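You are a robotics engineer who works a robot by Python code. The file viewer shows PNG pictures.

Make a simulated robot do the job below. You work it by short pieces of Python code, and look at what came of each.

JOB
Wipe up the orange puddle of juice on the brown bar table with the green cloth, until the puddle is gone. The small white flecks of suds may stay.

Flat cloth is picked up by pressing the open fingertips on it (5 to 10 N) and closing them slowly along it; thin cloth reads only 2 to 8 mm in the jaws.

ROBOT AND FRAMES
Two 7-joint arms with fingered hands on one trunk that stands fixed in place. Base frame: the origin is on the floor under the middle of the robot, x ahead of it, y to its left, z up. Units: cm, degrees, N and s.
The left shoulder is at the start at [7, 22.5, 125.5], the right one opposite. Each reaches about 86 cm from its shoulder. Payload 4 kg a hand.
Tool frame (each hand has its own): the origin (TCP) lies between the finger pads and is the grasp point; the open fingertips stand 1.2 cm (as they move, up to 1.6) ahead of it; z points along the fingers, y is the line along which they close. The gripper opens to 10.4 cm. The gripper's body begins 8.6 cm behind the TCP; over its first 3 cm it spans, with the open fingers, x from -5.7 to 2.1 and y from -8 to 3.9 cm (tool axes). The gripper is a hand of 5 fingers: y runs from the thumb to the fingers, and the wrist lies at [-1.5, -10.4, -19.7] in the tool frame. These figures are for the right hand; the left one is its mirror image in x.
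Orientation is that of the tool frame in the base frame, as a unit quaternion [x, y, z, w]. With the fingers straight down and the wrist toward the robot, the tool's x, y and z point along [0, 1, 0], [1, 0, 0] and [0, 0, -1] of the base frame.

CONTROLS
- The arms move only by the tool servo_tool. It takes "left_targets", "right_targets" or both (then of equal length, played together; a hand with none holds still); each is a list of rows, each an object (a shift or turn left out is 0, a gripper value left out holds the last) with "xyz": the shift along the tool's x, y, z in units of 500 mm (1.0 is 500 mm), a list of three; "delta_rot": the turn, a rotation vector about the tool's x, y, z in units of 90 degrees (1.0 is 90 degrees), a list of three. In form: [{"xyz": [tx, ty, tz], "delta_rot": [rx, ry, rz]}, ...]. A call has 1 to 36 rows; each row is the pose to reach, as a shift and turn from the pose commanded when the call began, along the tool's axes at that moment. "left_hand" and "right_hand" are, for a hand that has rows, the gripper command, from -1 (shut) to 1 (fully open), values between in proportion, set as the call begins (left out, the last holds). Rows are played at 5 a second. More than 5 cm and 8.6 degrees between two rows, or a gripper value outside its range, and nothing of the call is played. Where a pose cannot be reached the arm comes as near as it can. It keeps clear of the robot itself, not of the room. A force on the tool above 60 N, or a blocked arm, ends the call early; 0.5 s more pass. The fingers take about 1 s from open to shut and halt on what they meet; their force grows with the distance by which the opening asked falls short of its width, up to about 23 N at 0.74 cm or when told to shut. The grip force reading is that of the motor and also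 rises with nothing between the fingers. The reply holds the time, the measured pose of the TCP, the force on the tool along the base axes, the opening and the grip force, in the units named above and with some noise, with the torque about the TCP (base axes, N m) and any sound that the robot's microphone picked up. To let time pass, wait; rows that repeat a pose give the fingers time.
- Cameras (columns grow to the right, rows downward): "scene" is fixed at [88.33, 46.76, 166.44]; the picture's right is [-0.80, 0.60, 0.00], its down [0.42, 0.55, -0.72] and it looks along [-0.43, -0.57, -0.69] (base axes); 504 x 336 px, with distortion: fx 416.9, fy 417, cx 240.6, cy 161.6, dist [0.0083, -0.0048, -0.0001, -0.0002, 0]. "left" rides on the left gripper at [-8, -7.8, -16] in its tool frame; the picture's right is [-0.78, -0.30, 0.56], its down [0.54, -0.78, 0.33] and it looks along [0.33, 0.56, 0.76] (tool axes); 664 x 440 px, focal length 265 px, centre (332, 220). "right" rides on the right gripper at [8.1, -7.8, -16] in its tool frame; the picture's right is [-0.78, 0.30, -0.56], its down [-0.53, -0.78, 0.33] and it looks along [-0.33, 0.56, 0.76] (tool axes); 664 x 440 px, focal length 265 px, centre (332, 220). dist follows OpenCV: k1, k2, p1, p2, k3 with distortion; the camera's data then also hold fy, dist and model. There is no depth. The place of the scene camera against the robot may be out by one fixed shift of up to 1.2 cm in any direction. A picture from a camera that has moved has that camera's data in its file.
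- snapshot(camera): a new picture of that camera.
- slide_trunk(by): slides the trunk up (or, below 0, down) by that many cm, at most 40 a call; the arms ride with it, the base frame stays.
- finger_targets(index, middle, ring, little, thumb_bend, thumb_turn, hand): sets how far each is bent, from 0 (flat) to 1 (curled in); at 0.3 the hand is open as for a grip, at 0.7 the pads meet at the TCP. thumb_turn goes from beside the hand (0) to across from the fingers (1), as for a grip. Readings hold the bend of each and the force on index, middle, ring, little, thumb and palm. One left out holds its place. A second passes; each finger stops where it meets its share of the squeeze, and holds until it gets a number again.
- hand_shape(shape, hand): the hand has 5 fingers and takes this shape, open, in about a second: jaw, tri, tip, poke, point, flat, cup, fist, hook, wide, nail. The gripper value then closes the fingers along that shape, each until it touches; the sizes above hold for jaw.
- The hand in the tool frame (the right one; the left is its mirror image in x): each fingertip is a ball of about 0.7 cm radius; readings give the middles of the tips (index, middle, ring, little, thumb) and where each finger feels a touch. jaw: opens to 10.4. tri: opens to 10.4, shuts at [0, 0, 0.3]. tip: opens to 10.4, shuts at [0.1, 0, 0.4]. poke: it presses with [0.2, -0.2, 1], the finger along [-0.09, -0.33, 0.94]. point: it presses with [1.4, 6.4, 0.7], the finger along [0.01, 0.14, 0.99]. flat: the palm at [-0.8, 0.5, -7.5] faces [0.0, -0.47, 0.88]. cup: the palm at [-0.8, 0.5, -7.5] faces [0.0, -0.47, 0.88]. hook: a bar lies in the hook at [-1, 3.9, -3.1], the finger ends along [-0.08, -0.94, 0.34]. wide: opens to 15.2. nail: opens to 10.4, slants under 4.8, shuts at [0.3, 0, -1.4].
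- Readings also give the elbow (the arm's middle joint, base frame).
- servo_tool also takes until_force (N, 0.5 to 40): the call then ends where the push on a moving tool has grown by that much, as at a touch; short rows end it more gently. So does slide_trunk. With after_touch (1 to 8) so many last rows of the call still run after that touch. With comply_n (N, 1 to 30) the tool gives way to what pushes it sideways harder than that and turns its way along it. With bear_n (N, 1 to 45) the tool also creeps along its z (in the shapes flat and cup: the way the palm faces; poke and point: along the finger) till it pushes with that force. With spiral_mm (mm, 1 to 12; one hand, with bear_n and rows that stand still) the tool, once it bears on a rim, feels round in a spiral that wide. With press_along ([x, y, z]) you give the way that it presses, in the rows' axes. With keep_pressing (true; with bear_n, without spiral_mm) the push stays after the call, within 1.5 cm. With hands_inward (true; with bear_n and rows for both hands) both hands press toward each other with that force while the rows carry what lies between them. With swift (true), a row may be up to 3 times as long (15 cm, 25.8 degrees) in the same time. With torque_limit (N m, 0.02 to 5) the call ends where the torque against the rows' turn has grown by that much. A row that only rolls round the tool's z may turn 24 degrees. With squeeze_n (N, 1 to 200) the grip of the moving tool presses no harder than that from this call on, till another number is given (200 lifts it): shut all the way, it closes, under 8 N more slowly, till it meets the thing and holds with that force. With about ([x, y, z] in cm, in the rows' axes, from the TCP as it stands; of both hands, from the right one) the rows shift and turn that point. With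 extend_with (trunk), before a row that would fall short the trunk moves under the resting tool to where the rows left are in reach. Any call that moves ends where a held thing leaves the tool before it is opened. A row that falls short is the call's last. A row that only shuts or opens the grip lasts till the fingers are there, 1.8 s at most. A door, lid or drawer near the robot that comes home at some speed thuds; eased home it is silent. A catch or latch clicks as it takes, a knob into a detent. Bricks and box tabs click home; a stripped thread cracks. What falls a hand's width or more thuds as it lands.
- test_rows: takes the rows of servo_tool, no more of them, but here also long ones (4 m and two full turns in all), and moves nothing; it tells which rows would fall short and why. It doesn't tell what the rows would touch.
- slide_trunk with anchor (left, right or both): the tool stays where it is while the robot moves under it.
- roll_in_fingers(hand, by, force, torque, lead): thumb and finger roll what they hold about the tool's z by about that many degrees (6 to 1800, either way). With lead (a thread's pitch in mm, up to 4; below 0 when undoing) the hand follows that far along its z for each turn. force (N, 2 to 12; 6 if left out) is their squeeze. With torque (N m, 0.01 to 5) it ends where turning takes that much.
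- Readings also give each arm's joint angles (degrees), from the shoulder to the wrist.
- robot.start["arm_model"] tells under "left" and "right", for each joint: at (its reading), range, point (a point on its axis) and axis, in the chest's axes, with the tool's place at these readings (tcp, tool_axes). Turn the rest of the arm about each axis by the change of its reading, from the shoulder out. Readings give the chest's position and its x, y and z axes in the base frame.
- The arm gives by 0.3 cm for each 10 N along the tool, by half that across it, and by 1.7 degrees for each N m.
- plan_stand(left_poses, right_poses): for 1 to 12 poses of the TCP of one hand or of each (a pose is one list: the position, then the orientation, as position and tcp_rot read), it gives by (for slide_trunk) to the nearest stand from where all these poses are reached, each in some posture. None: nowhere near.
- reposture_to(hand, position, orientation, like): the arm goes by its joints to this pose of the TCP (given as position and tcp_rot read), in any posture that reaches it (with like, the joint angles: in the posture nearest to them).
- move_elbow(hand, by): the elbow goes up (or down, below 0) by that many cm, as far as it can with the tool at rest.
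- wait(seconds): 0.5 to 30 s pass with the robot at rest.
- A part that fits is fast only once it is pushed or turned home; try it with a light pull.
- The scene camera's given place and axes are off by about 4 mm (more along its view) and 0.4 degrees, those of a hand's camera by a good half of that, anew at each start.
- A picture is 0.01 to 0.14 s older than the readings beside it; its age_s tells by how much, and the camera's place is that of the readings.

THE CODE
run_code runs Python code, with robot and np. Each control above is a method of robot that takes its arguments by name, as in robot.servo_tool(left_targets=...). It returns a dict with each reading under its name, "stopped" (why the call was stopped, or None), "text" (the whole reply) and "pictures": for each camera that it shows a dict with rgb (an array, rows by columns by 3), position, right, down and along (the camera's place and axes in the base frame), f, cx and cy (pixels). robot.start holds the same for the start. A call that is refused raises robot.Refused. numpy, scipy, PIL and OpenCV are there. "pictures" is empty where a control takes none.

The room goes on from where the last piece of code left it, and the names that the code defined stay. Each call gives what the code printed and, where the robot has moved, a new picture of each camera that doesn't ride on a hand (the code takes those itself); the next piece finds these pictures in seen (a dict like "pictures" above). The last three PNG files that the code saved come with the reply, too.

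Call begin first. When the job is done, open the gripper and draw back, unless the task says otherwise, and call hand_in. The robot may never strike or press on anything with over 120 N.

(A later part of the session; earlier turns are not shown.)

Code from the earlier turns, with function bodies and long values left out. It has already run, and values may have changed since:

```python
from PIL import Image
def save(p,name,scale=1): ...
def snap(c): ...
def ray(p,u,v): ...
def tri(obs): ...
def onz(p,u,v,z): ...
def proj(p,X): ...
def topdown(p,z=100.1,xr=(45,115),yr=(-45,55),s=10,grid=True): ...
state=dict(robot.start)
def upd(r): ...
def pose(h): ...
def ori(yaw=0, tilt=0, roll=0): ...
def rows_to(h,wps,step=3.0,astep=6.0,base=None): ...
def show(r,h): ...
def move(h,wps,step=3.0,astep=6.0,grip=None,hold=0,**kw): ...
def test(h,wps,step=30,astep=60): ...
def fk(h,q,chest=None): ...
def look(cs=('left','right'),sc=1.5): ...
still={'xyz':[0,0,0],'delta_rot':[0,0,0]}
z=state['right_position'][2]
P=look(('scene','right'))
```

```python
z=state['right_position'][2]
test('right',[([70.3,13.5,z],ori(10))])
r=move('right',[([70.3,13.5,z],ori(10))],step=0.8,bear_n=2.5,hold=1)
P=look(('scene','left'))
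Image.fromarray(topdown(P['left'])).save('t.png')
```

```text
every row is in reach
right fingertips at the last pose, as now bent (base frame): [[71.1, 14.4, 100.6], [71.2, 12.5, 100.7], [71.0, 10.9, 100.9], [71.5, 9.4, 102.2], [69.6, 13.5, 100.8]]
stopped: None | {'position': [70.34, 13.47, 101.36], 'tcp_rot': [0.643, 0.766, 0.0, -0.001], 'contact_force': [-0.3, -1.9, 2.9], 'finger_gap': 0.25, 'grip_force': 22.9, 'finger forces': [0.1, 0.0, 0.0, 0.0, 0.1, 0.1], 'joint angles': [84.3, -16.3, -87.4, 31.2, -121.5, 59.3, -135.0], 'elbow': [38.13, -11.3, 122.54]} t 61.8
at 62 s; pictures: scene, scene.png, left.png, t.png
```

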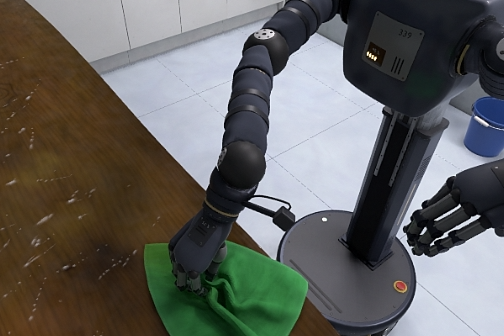

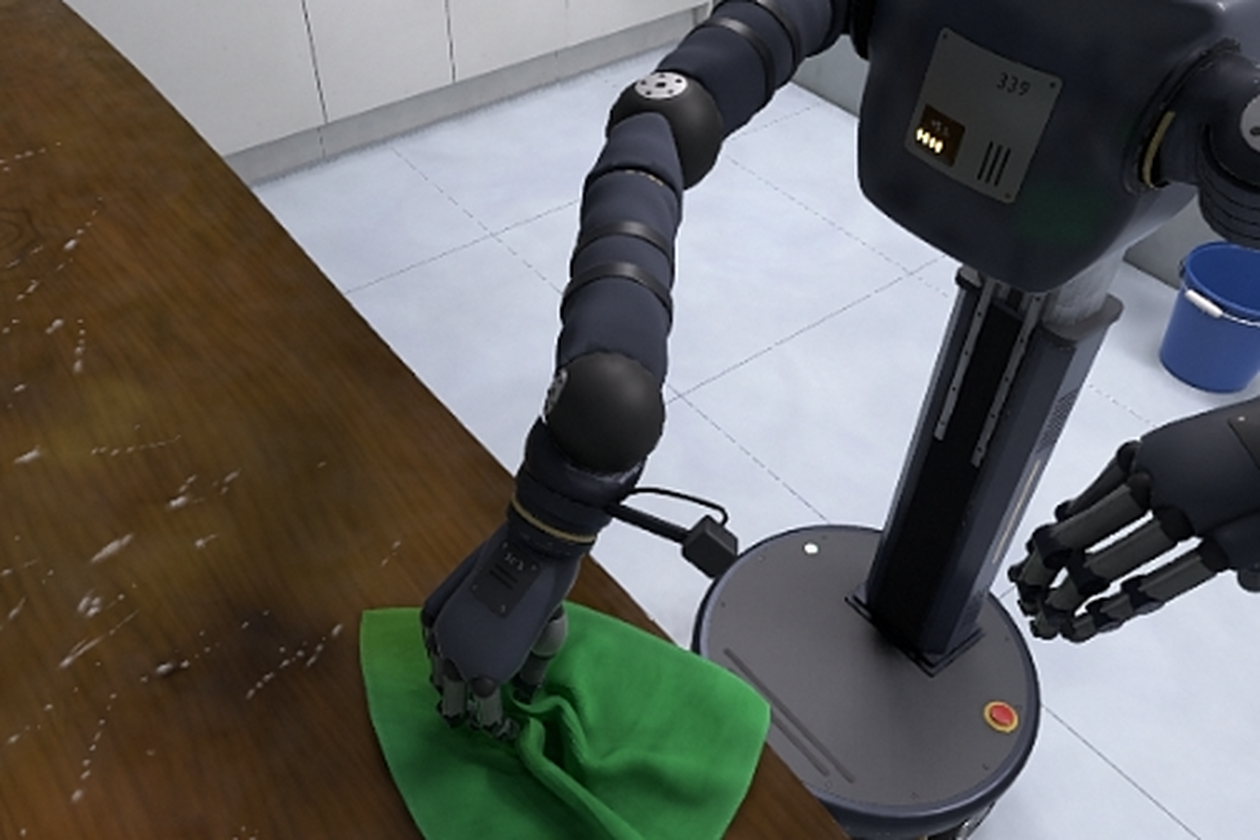

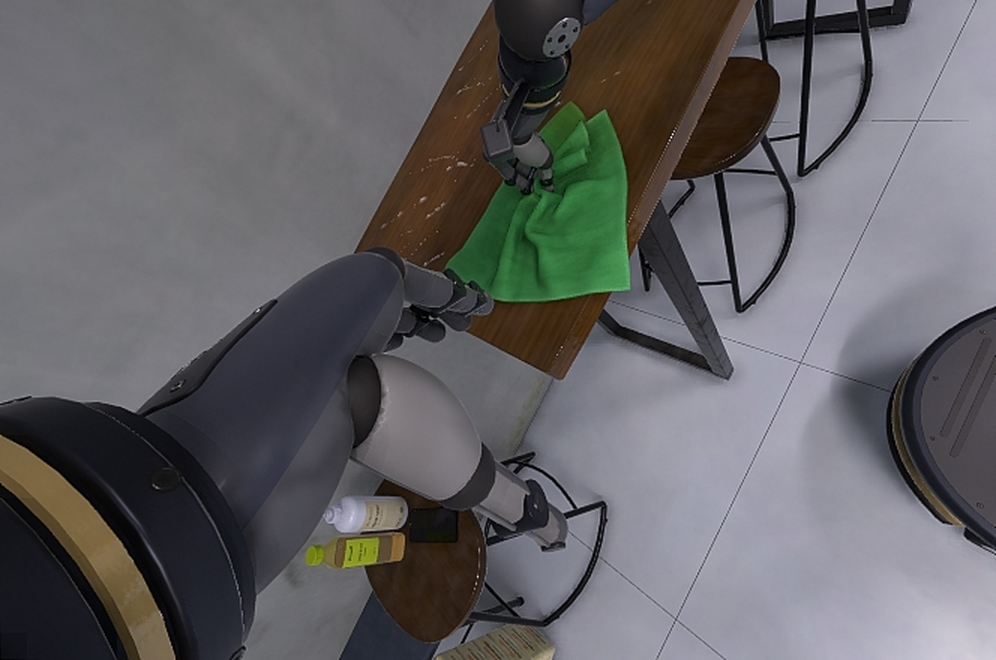

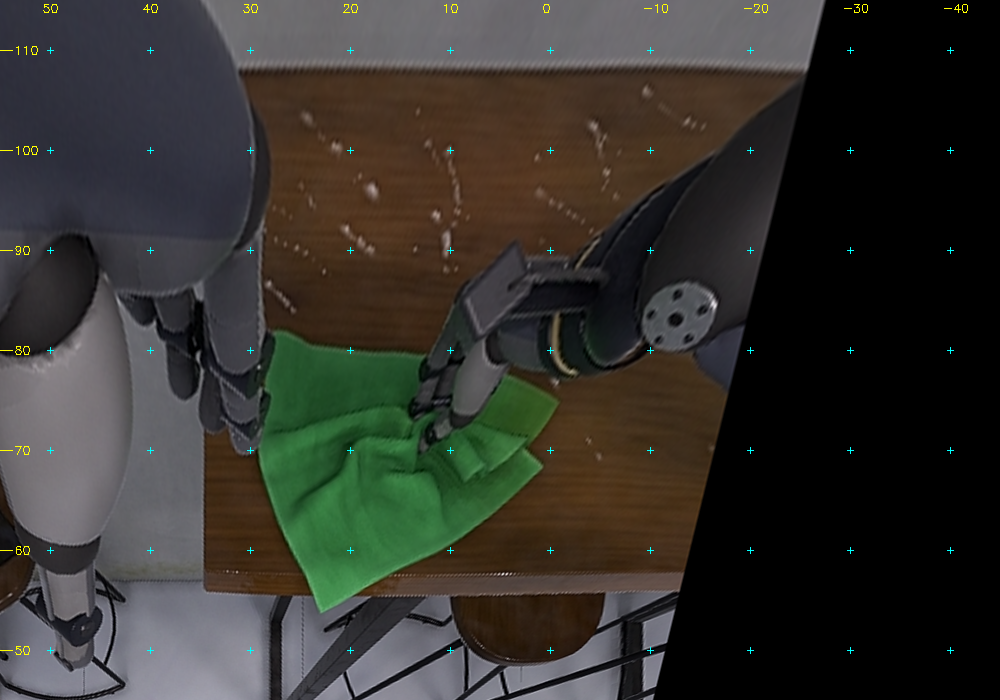

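```python
z=state['right_position'][2]
r=move('right',[([69.8,15,z],ori(10))],step=0.6,bear_n=2.5,hold=1)
for g in (-0.6,-0.2,0.2,0.6,0.9):
    r=upd(robot.servo_tool(right_targets=[still]*3,right_hand=g,bear_n=2.5));show(r,'right')
move('right',[([69.3,14.5,104],ori(10)),([68,13,109],ori(10))],step=0.8,hold=1)
P=look(('scene','left','right'))
```

```text
stopped: None | {'position': [69.77, 15.13, 101.32], 'tcp_rot': [0.642, 0.767, 0.0, -0.001], 'contact_force': [1.4, -1.5, 2.6], 'finger_gap': 0.25, 'grip_force': 23.0, 'finger forces': [0.1, 0.0, 0.0, 0.1, 0.1, 0.1], 'joint angles': [84.4, -19.3, -87.5, 28.3, -121.5, 59.1, -134.9], 'elbow': [37.5, -9.72, 122.51]} t 63.0
stopped: None | {'position': [69.75, 15.15, 101.17], 'tcp_rot': [0.642, 0.767, -0.001, -0.001], 'contact_force': [0.8, -0.3, 1.7], 'finger_gap': 1.81, 'grip_force': 4.5, 'finger forces': [0.0, 0.0, 0.1, 0.1, 0.1, 0.0], 'joint angles': [84.3, -19.3, -87.5, 28.1, -121.4, 59.1, -135.1], 'elbow': [37.26, -9.6, 122.66]} t 64.7
stopped: None | {'position': [69.77, 15.04, 101.24], 'tcp_rot': [0.642, 0.767, -0.001, -0.001], 'contact_force': [0.5, -0.7, 1.3], 'finger_gap': 3.07, 'grip_force': 4.4, 'finger forces': [0.1, 0.0, 0.1, 0.0, 0.1, 0.0], 'joint angles': [84.3, -19.4, -87.5, 27.9, -121.4, 59.0, -135.2], 'elbow': [37.26, -9.6, 122.66]} t 66.4
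stopped: None | {'position': [69.87, 15.1, 101.36], 'tcp_rot': [0.642, 0.767, 0.0, 0.0], 'contact_force': [0.6, 0.2, 2.7], 'finger_gap': 4.85, 'grip_force': 2.6, 'finger forces': [0.0, 0.0, 0.0, 0.0, 0.1, 0.0], 'joint angles': [84.3, -19.5, -87.5, 27.8, -121.5, 58.9, -135.2], 'elbow': [37.55, -9.46, 122.56]} t 68.1
stopped: None | {'position': [69.71, 15.13, 101.3], 'tcp_rot': [0.642, 0.767, -0.001, -0.001], 'contact_force': [-0.3, -0.3, 3.7], 'finger_gap': 7.24, 'grip_force': 2.7, 'finger forces': [0.0, 0.1, 0.0, 0.1, 0.1, 0.0], 'joint angles': [84.4, -19.5, -87.4, 27.7, -121.3, 59.1, -135.4], 'elbow': [37.55, -9.46, 122.56]} t 69.8
stopped: None | {'position': [69.72, 15.09, 101.24], 'tcp_rot': [0.642, 0.767, 0.0, 0.0], 'contact_force': [0.5, 0.0, 1.4], 'finger_gap': 9.87, 'grip_force': 0.0, 'finger forces': [0.1, 0.1, 0.0, 0.0, 0.1, 0.0], 'joint angles': [84.3, -19.4, -87.6, 28.0, -121.6, 58.9, -134.9], 'elbow': [37.35, -9.57, 122.91]} t 71.7
stopped: None | {'position': [68.0, 12.95, 108.78], 'tcp_rot': [0.642, 0.767, -0.002, -0.001], 'contact_force': [0.4, -0.4, 0.3], 'finger_gap': 9.75, 'grip_force': 0.1, 'finger forces': [0.1, 0.0, 0.0, 0.0, 0.0, 0.0], 'joint angles': [91.5, -9.7, -85.8, 46.4, -119.2, 68.8, -129.6], 'elbow': [39.1, -15.25, 126.49]} t 74.4
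at 74 s; pictures: scene, scene.png, left.png, right.png
```

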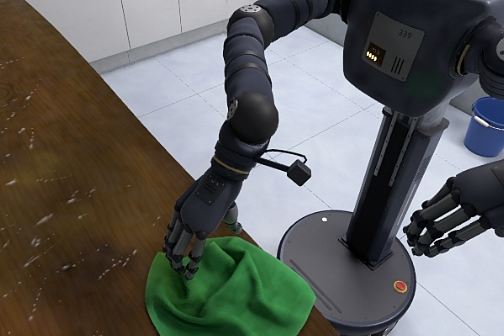

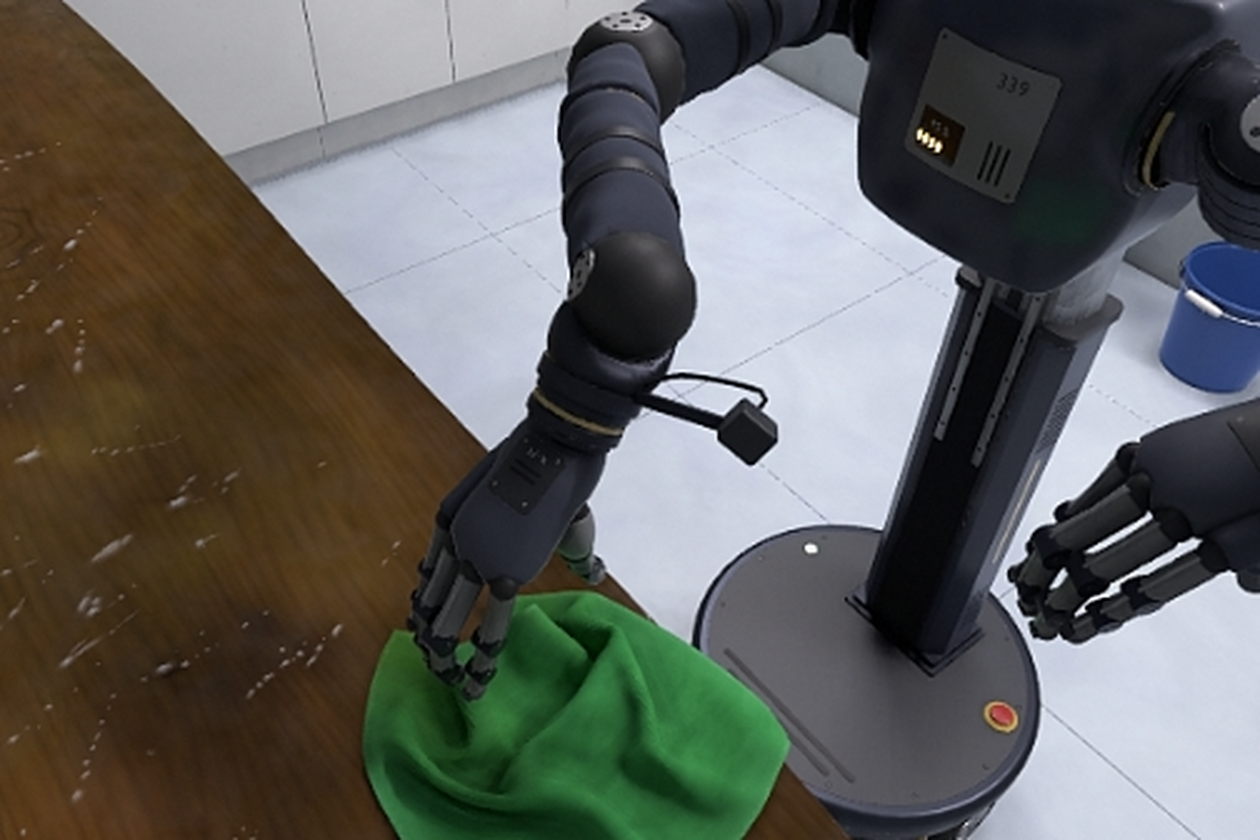

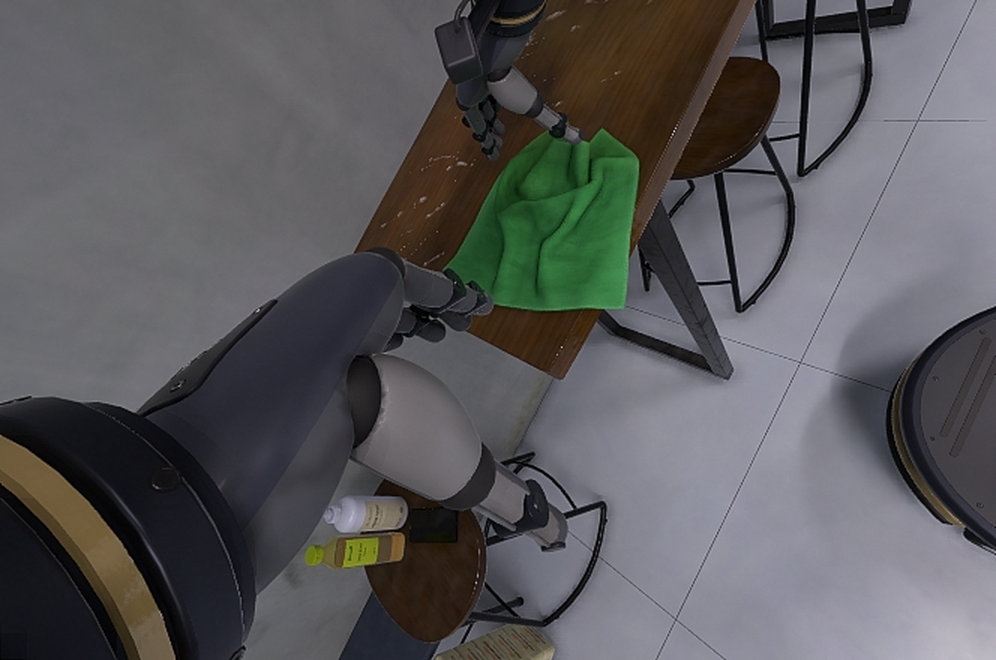

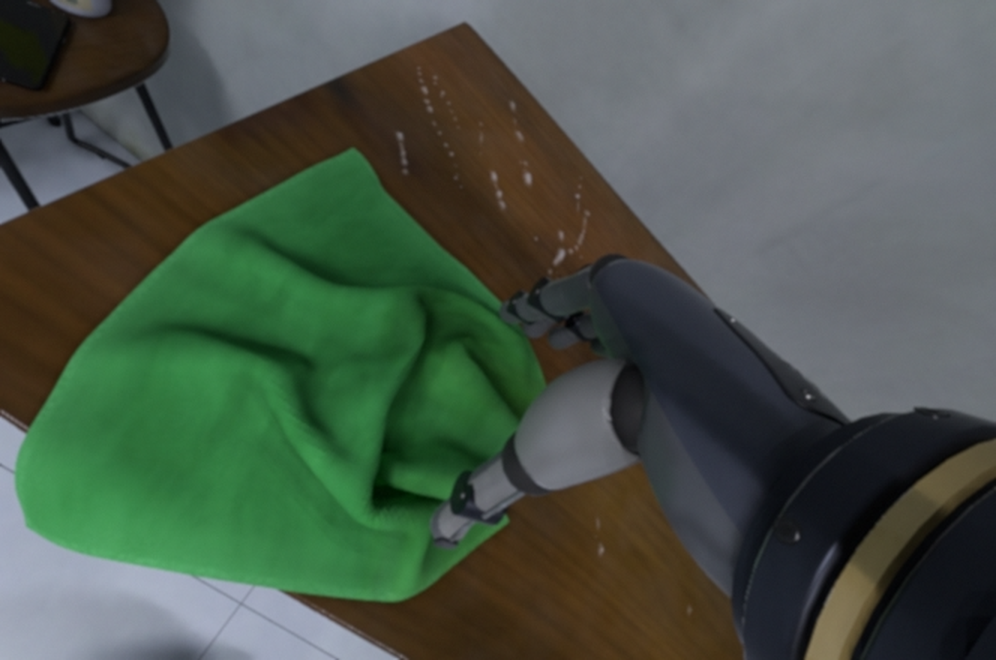

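```python
move('right',[([62,-5,118],ori(5)),([49,-30,124],ori(0))],grip=1)
move('left',[([55,22,118],ori(-38)),([63,2,112],ori(-45))],hold=2)
P=look(('left',),sc=2)
Pr=snap('right');Ps=snap('scene')
Image.fromarray(topdown(P['left'],xr=(56,95),yr=(-55,10),s=18)).save('t.png')
a=topdown(Pr,xr=(54,95),yr=(-55,35),s=12);b=topdown(Ps,xr=(54,95),yr=(-55,35),s=12)
Image.fromarray(np.vstack([a,b])).save('t2.png')
```

```text
stopped: None | {'position': [48.89, -29.98, 124.28], 'tcp_rot': [0.708, 0.707, 0.001, 0.001], 'contact_force': [0.4, -0.8, -0.4], 'finger_gap': 10.34, 'grip_force': 0.0, 'finger forces': [0.1, 0.0, 0.1, 0.0, 0.0, 0.0], 'joint angles': [103.1, 68.4, -70.1, 116.2, -99.0, 91.5, -133.8], 'elbow': [20.21, -52.31, 129.69]} t 78.6
stopped: None | {'position': [63.1, 1.79, 112.06], 'tcp_rot': [0.924, 0.383, 0.0, 0.002], 'contact_force': [-0.1, 0.7, -1.1], 'finger_gap': 10.38, 'grip_force': 0.1, 'finger forces': [0.0, 0.0, 0.0, 0.0, 0.0, 0.0], 'joint angles': [71.6, 16.1, -48.9, 80.5, 59.8, -82.8, 4.9], 'elbow': [37.83, 30.01, 116.88]} t 82.3
at 82 s; pictures: scene, left.png, t.png, t2.png
```

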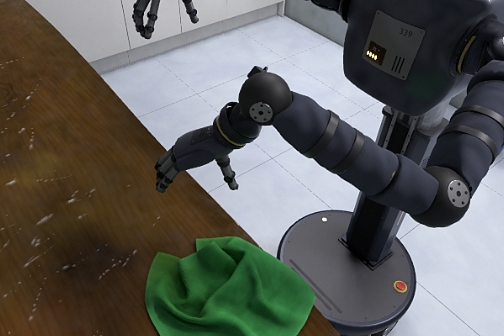

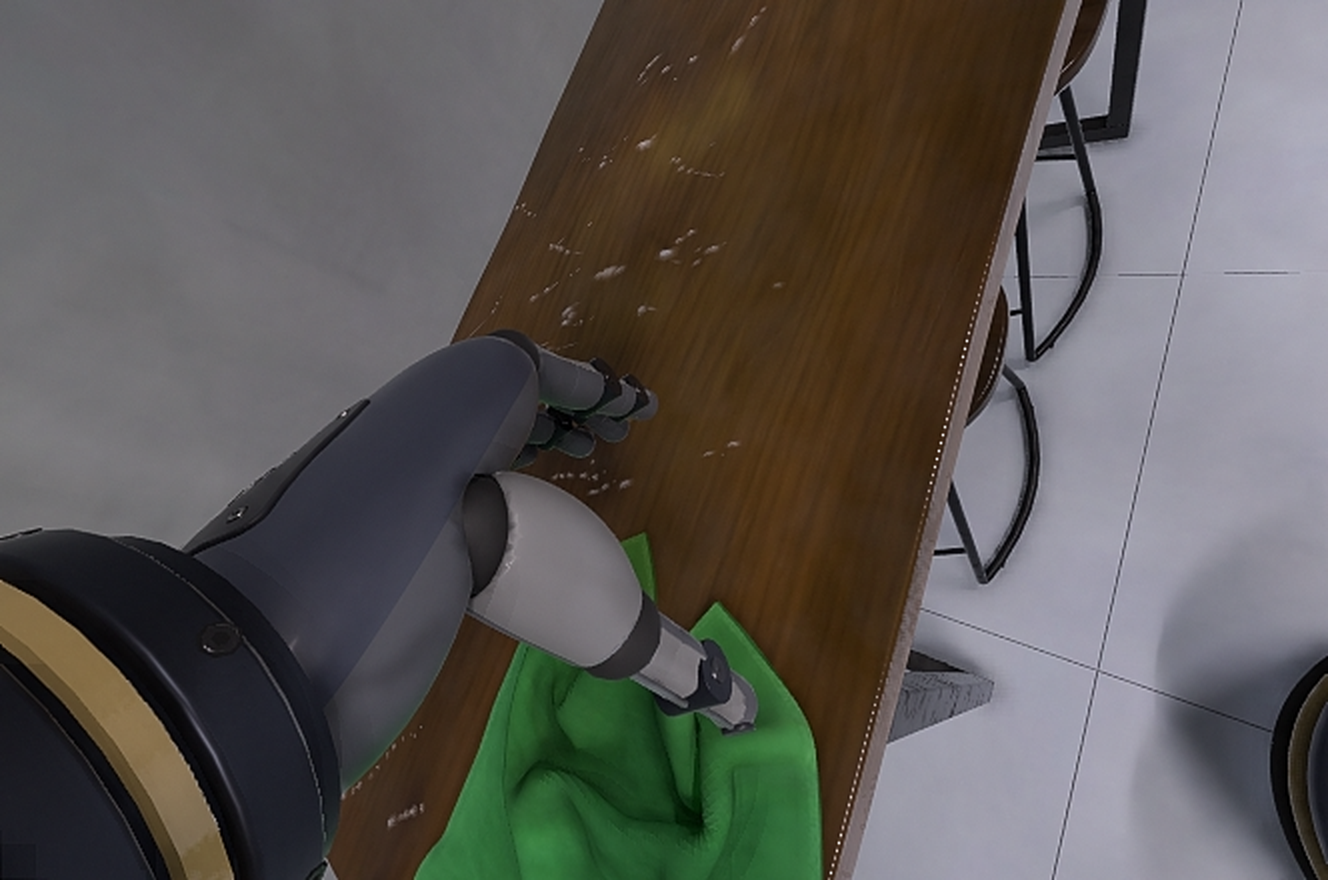

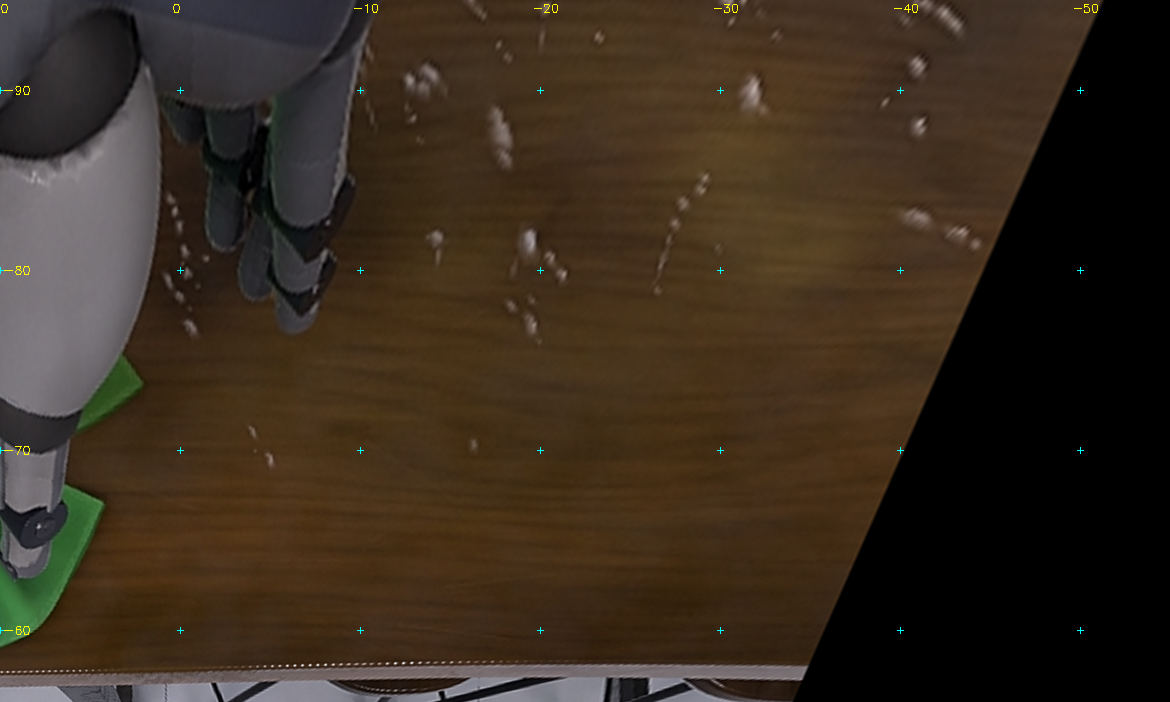

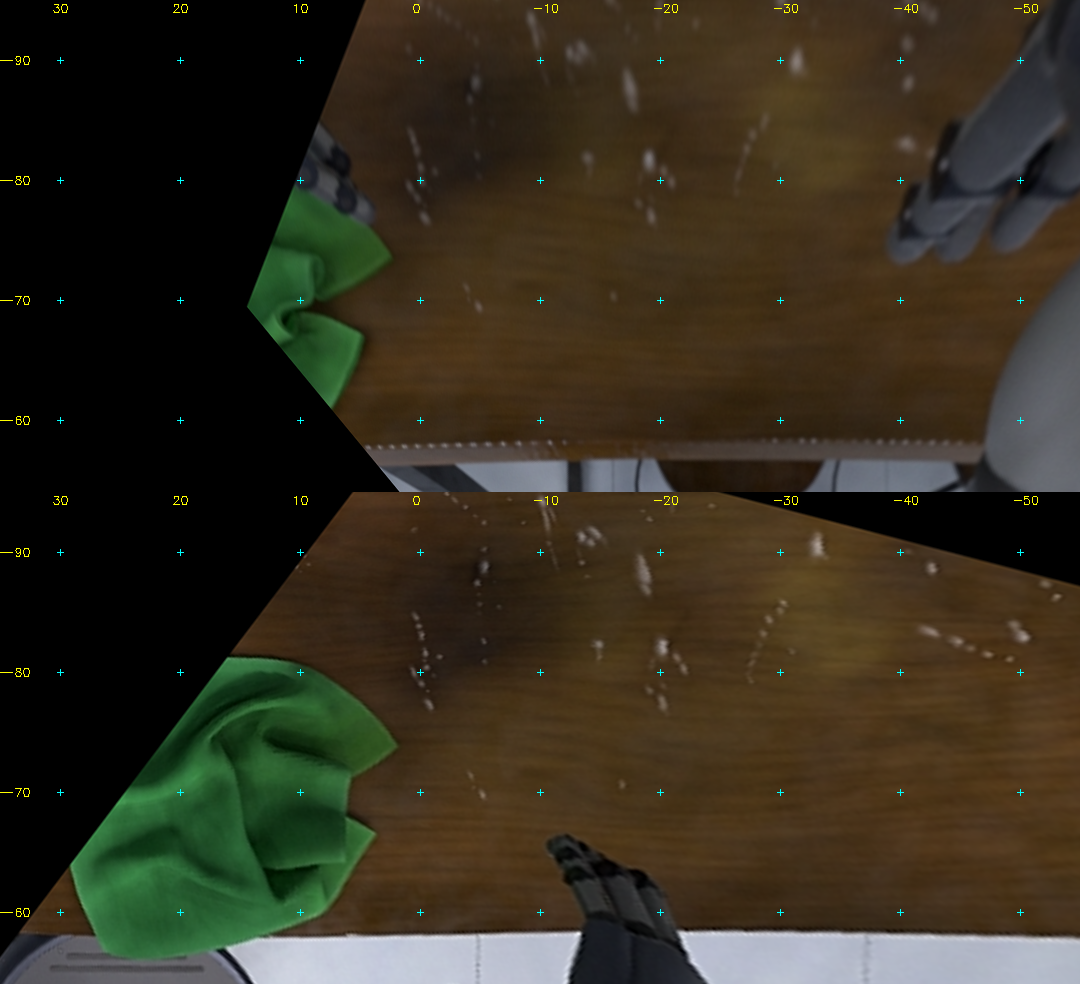

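```python
move('left',[([55,20,119],ori(-25)),([48,29,121],ori(0))])
upd(robot.wait(seconds=3))
P=look(('scene','left'))
Image.fromarray(topdown(P['left'])).save('t.png')
```

```text
stopped: None | {'position': [47.83, 29.03, 121.07], 'tcp_rot': [0.707, 0.707, 0.001, 0.0], 'contact_force': [0.8, -0.2, -0.2], 'finger_gap': 10.38, 'grip_force': 0.0, 'finger forces': [0.0, 0.0, 0.1, 0.1, 0.1, 0.0], 'joint angles': [71.9, 62.3, -36.9, 121.7, 71.2, -102.5, 46.0], 'elbow': [22.91, 51.07, 122.2]} t 85.4
at 88 s; pictures: scene, scene.png, left.png, t.png
```

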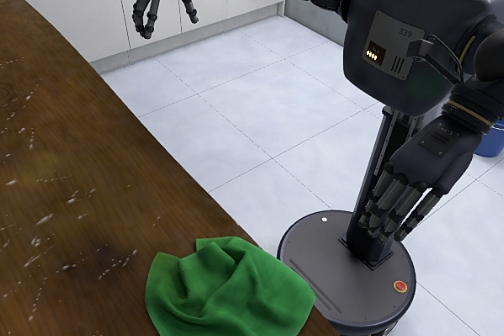

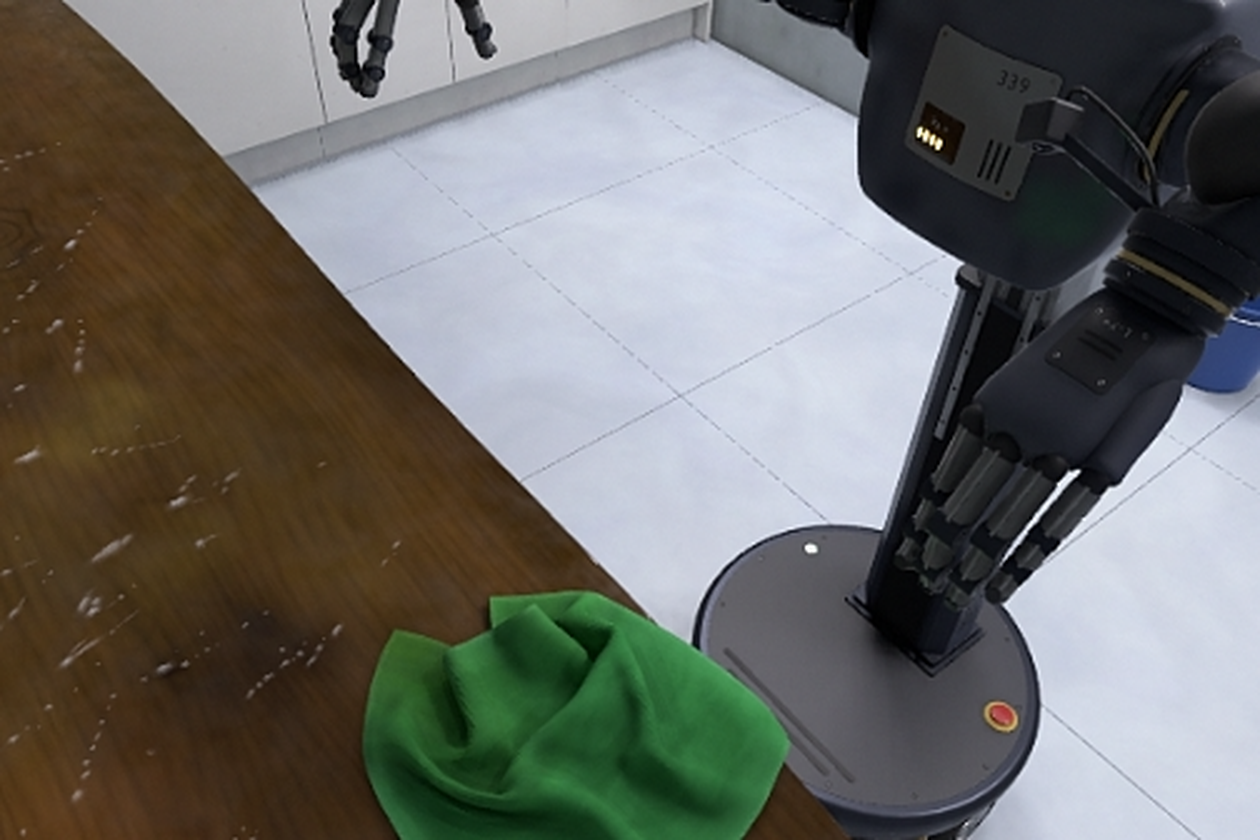

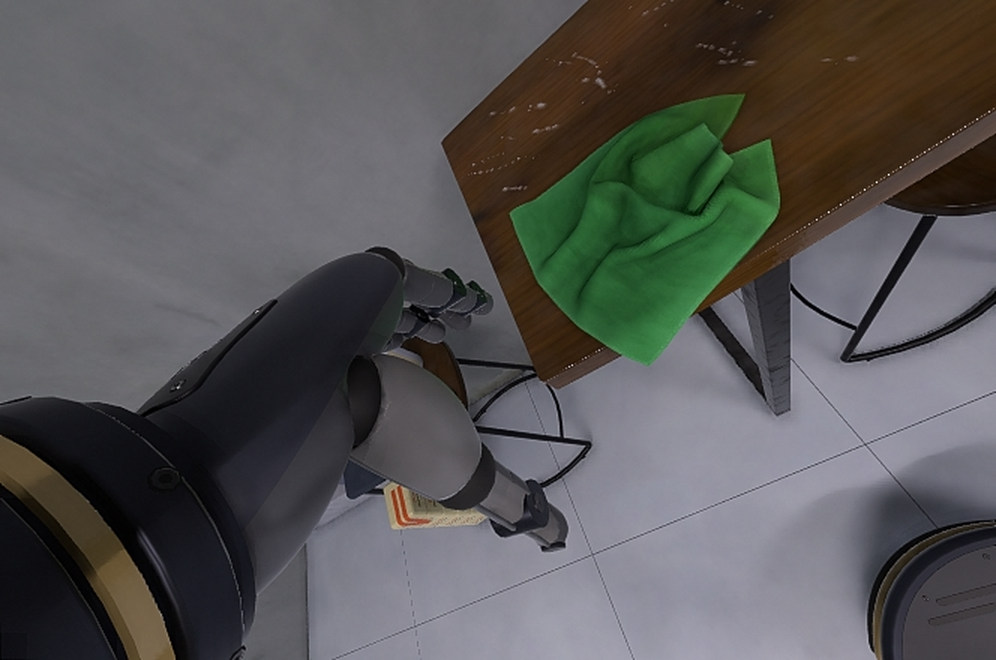

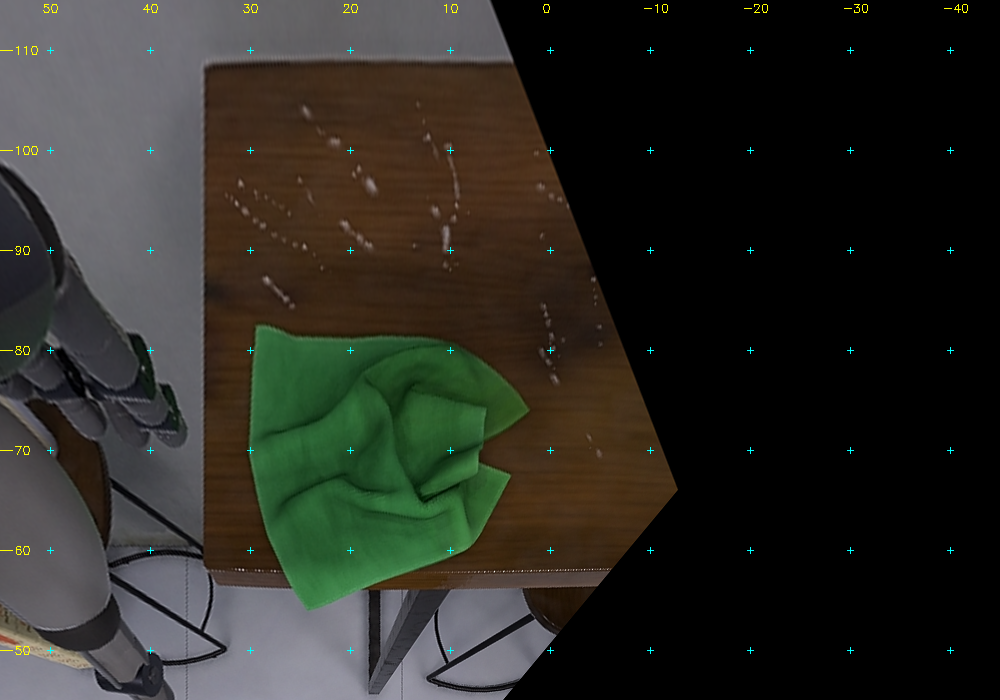

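Request:
hand_in()

```text
Handed in.
```

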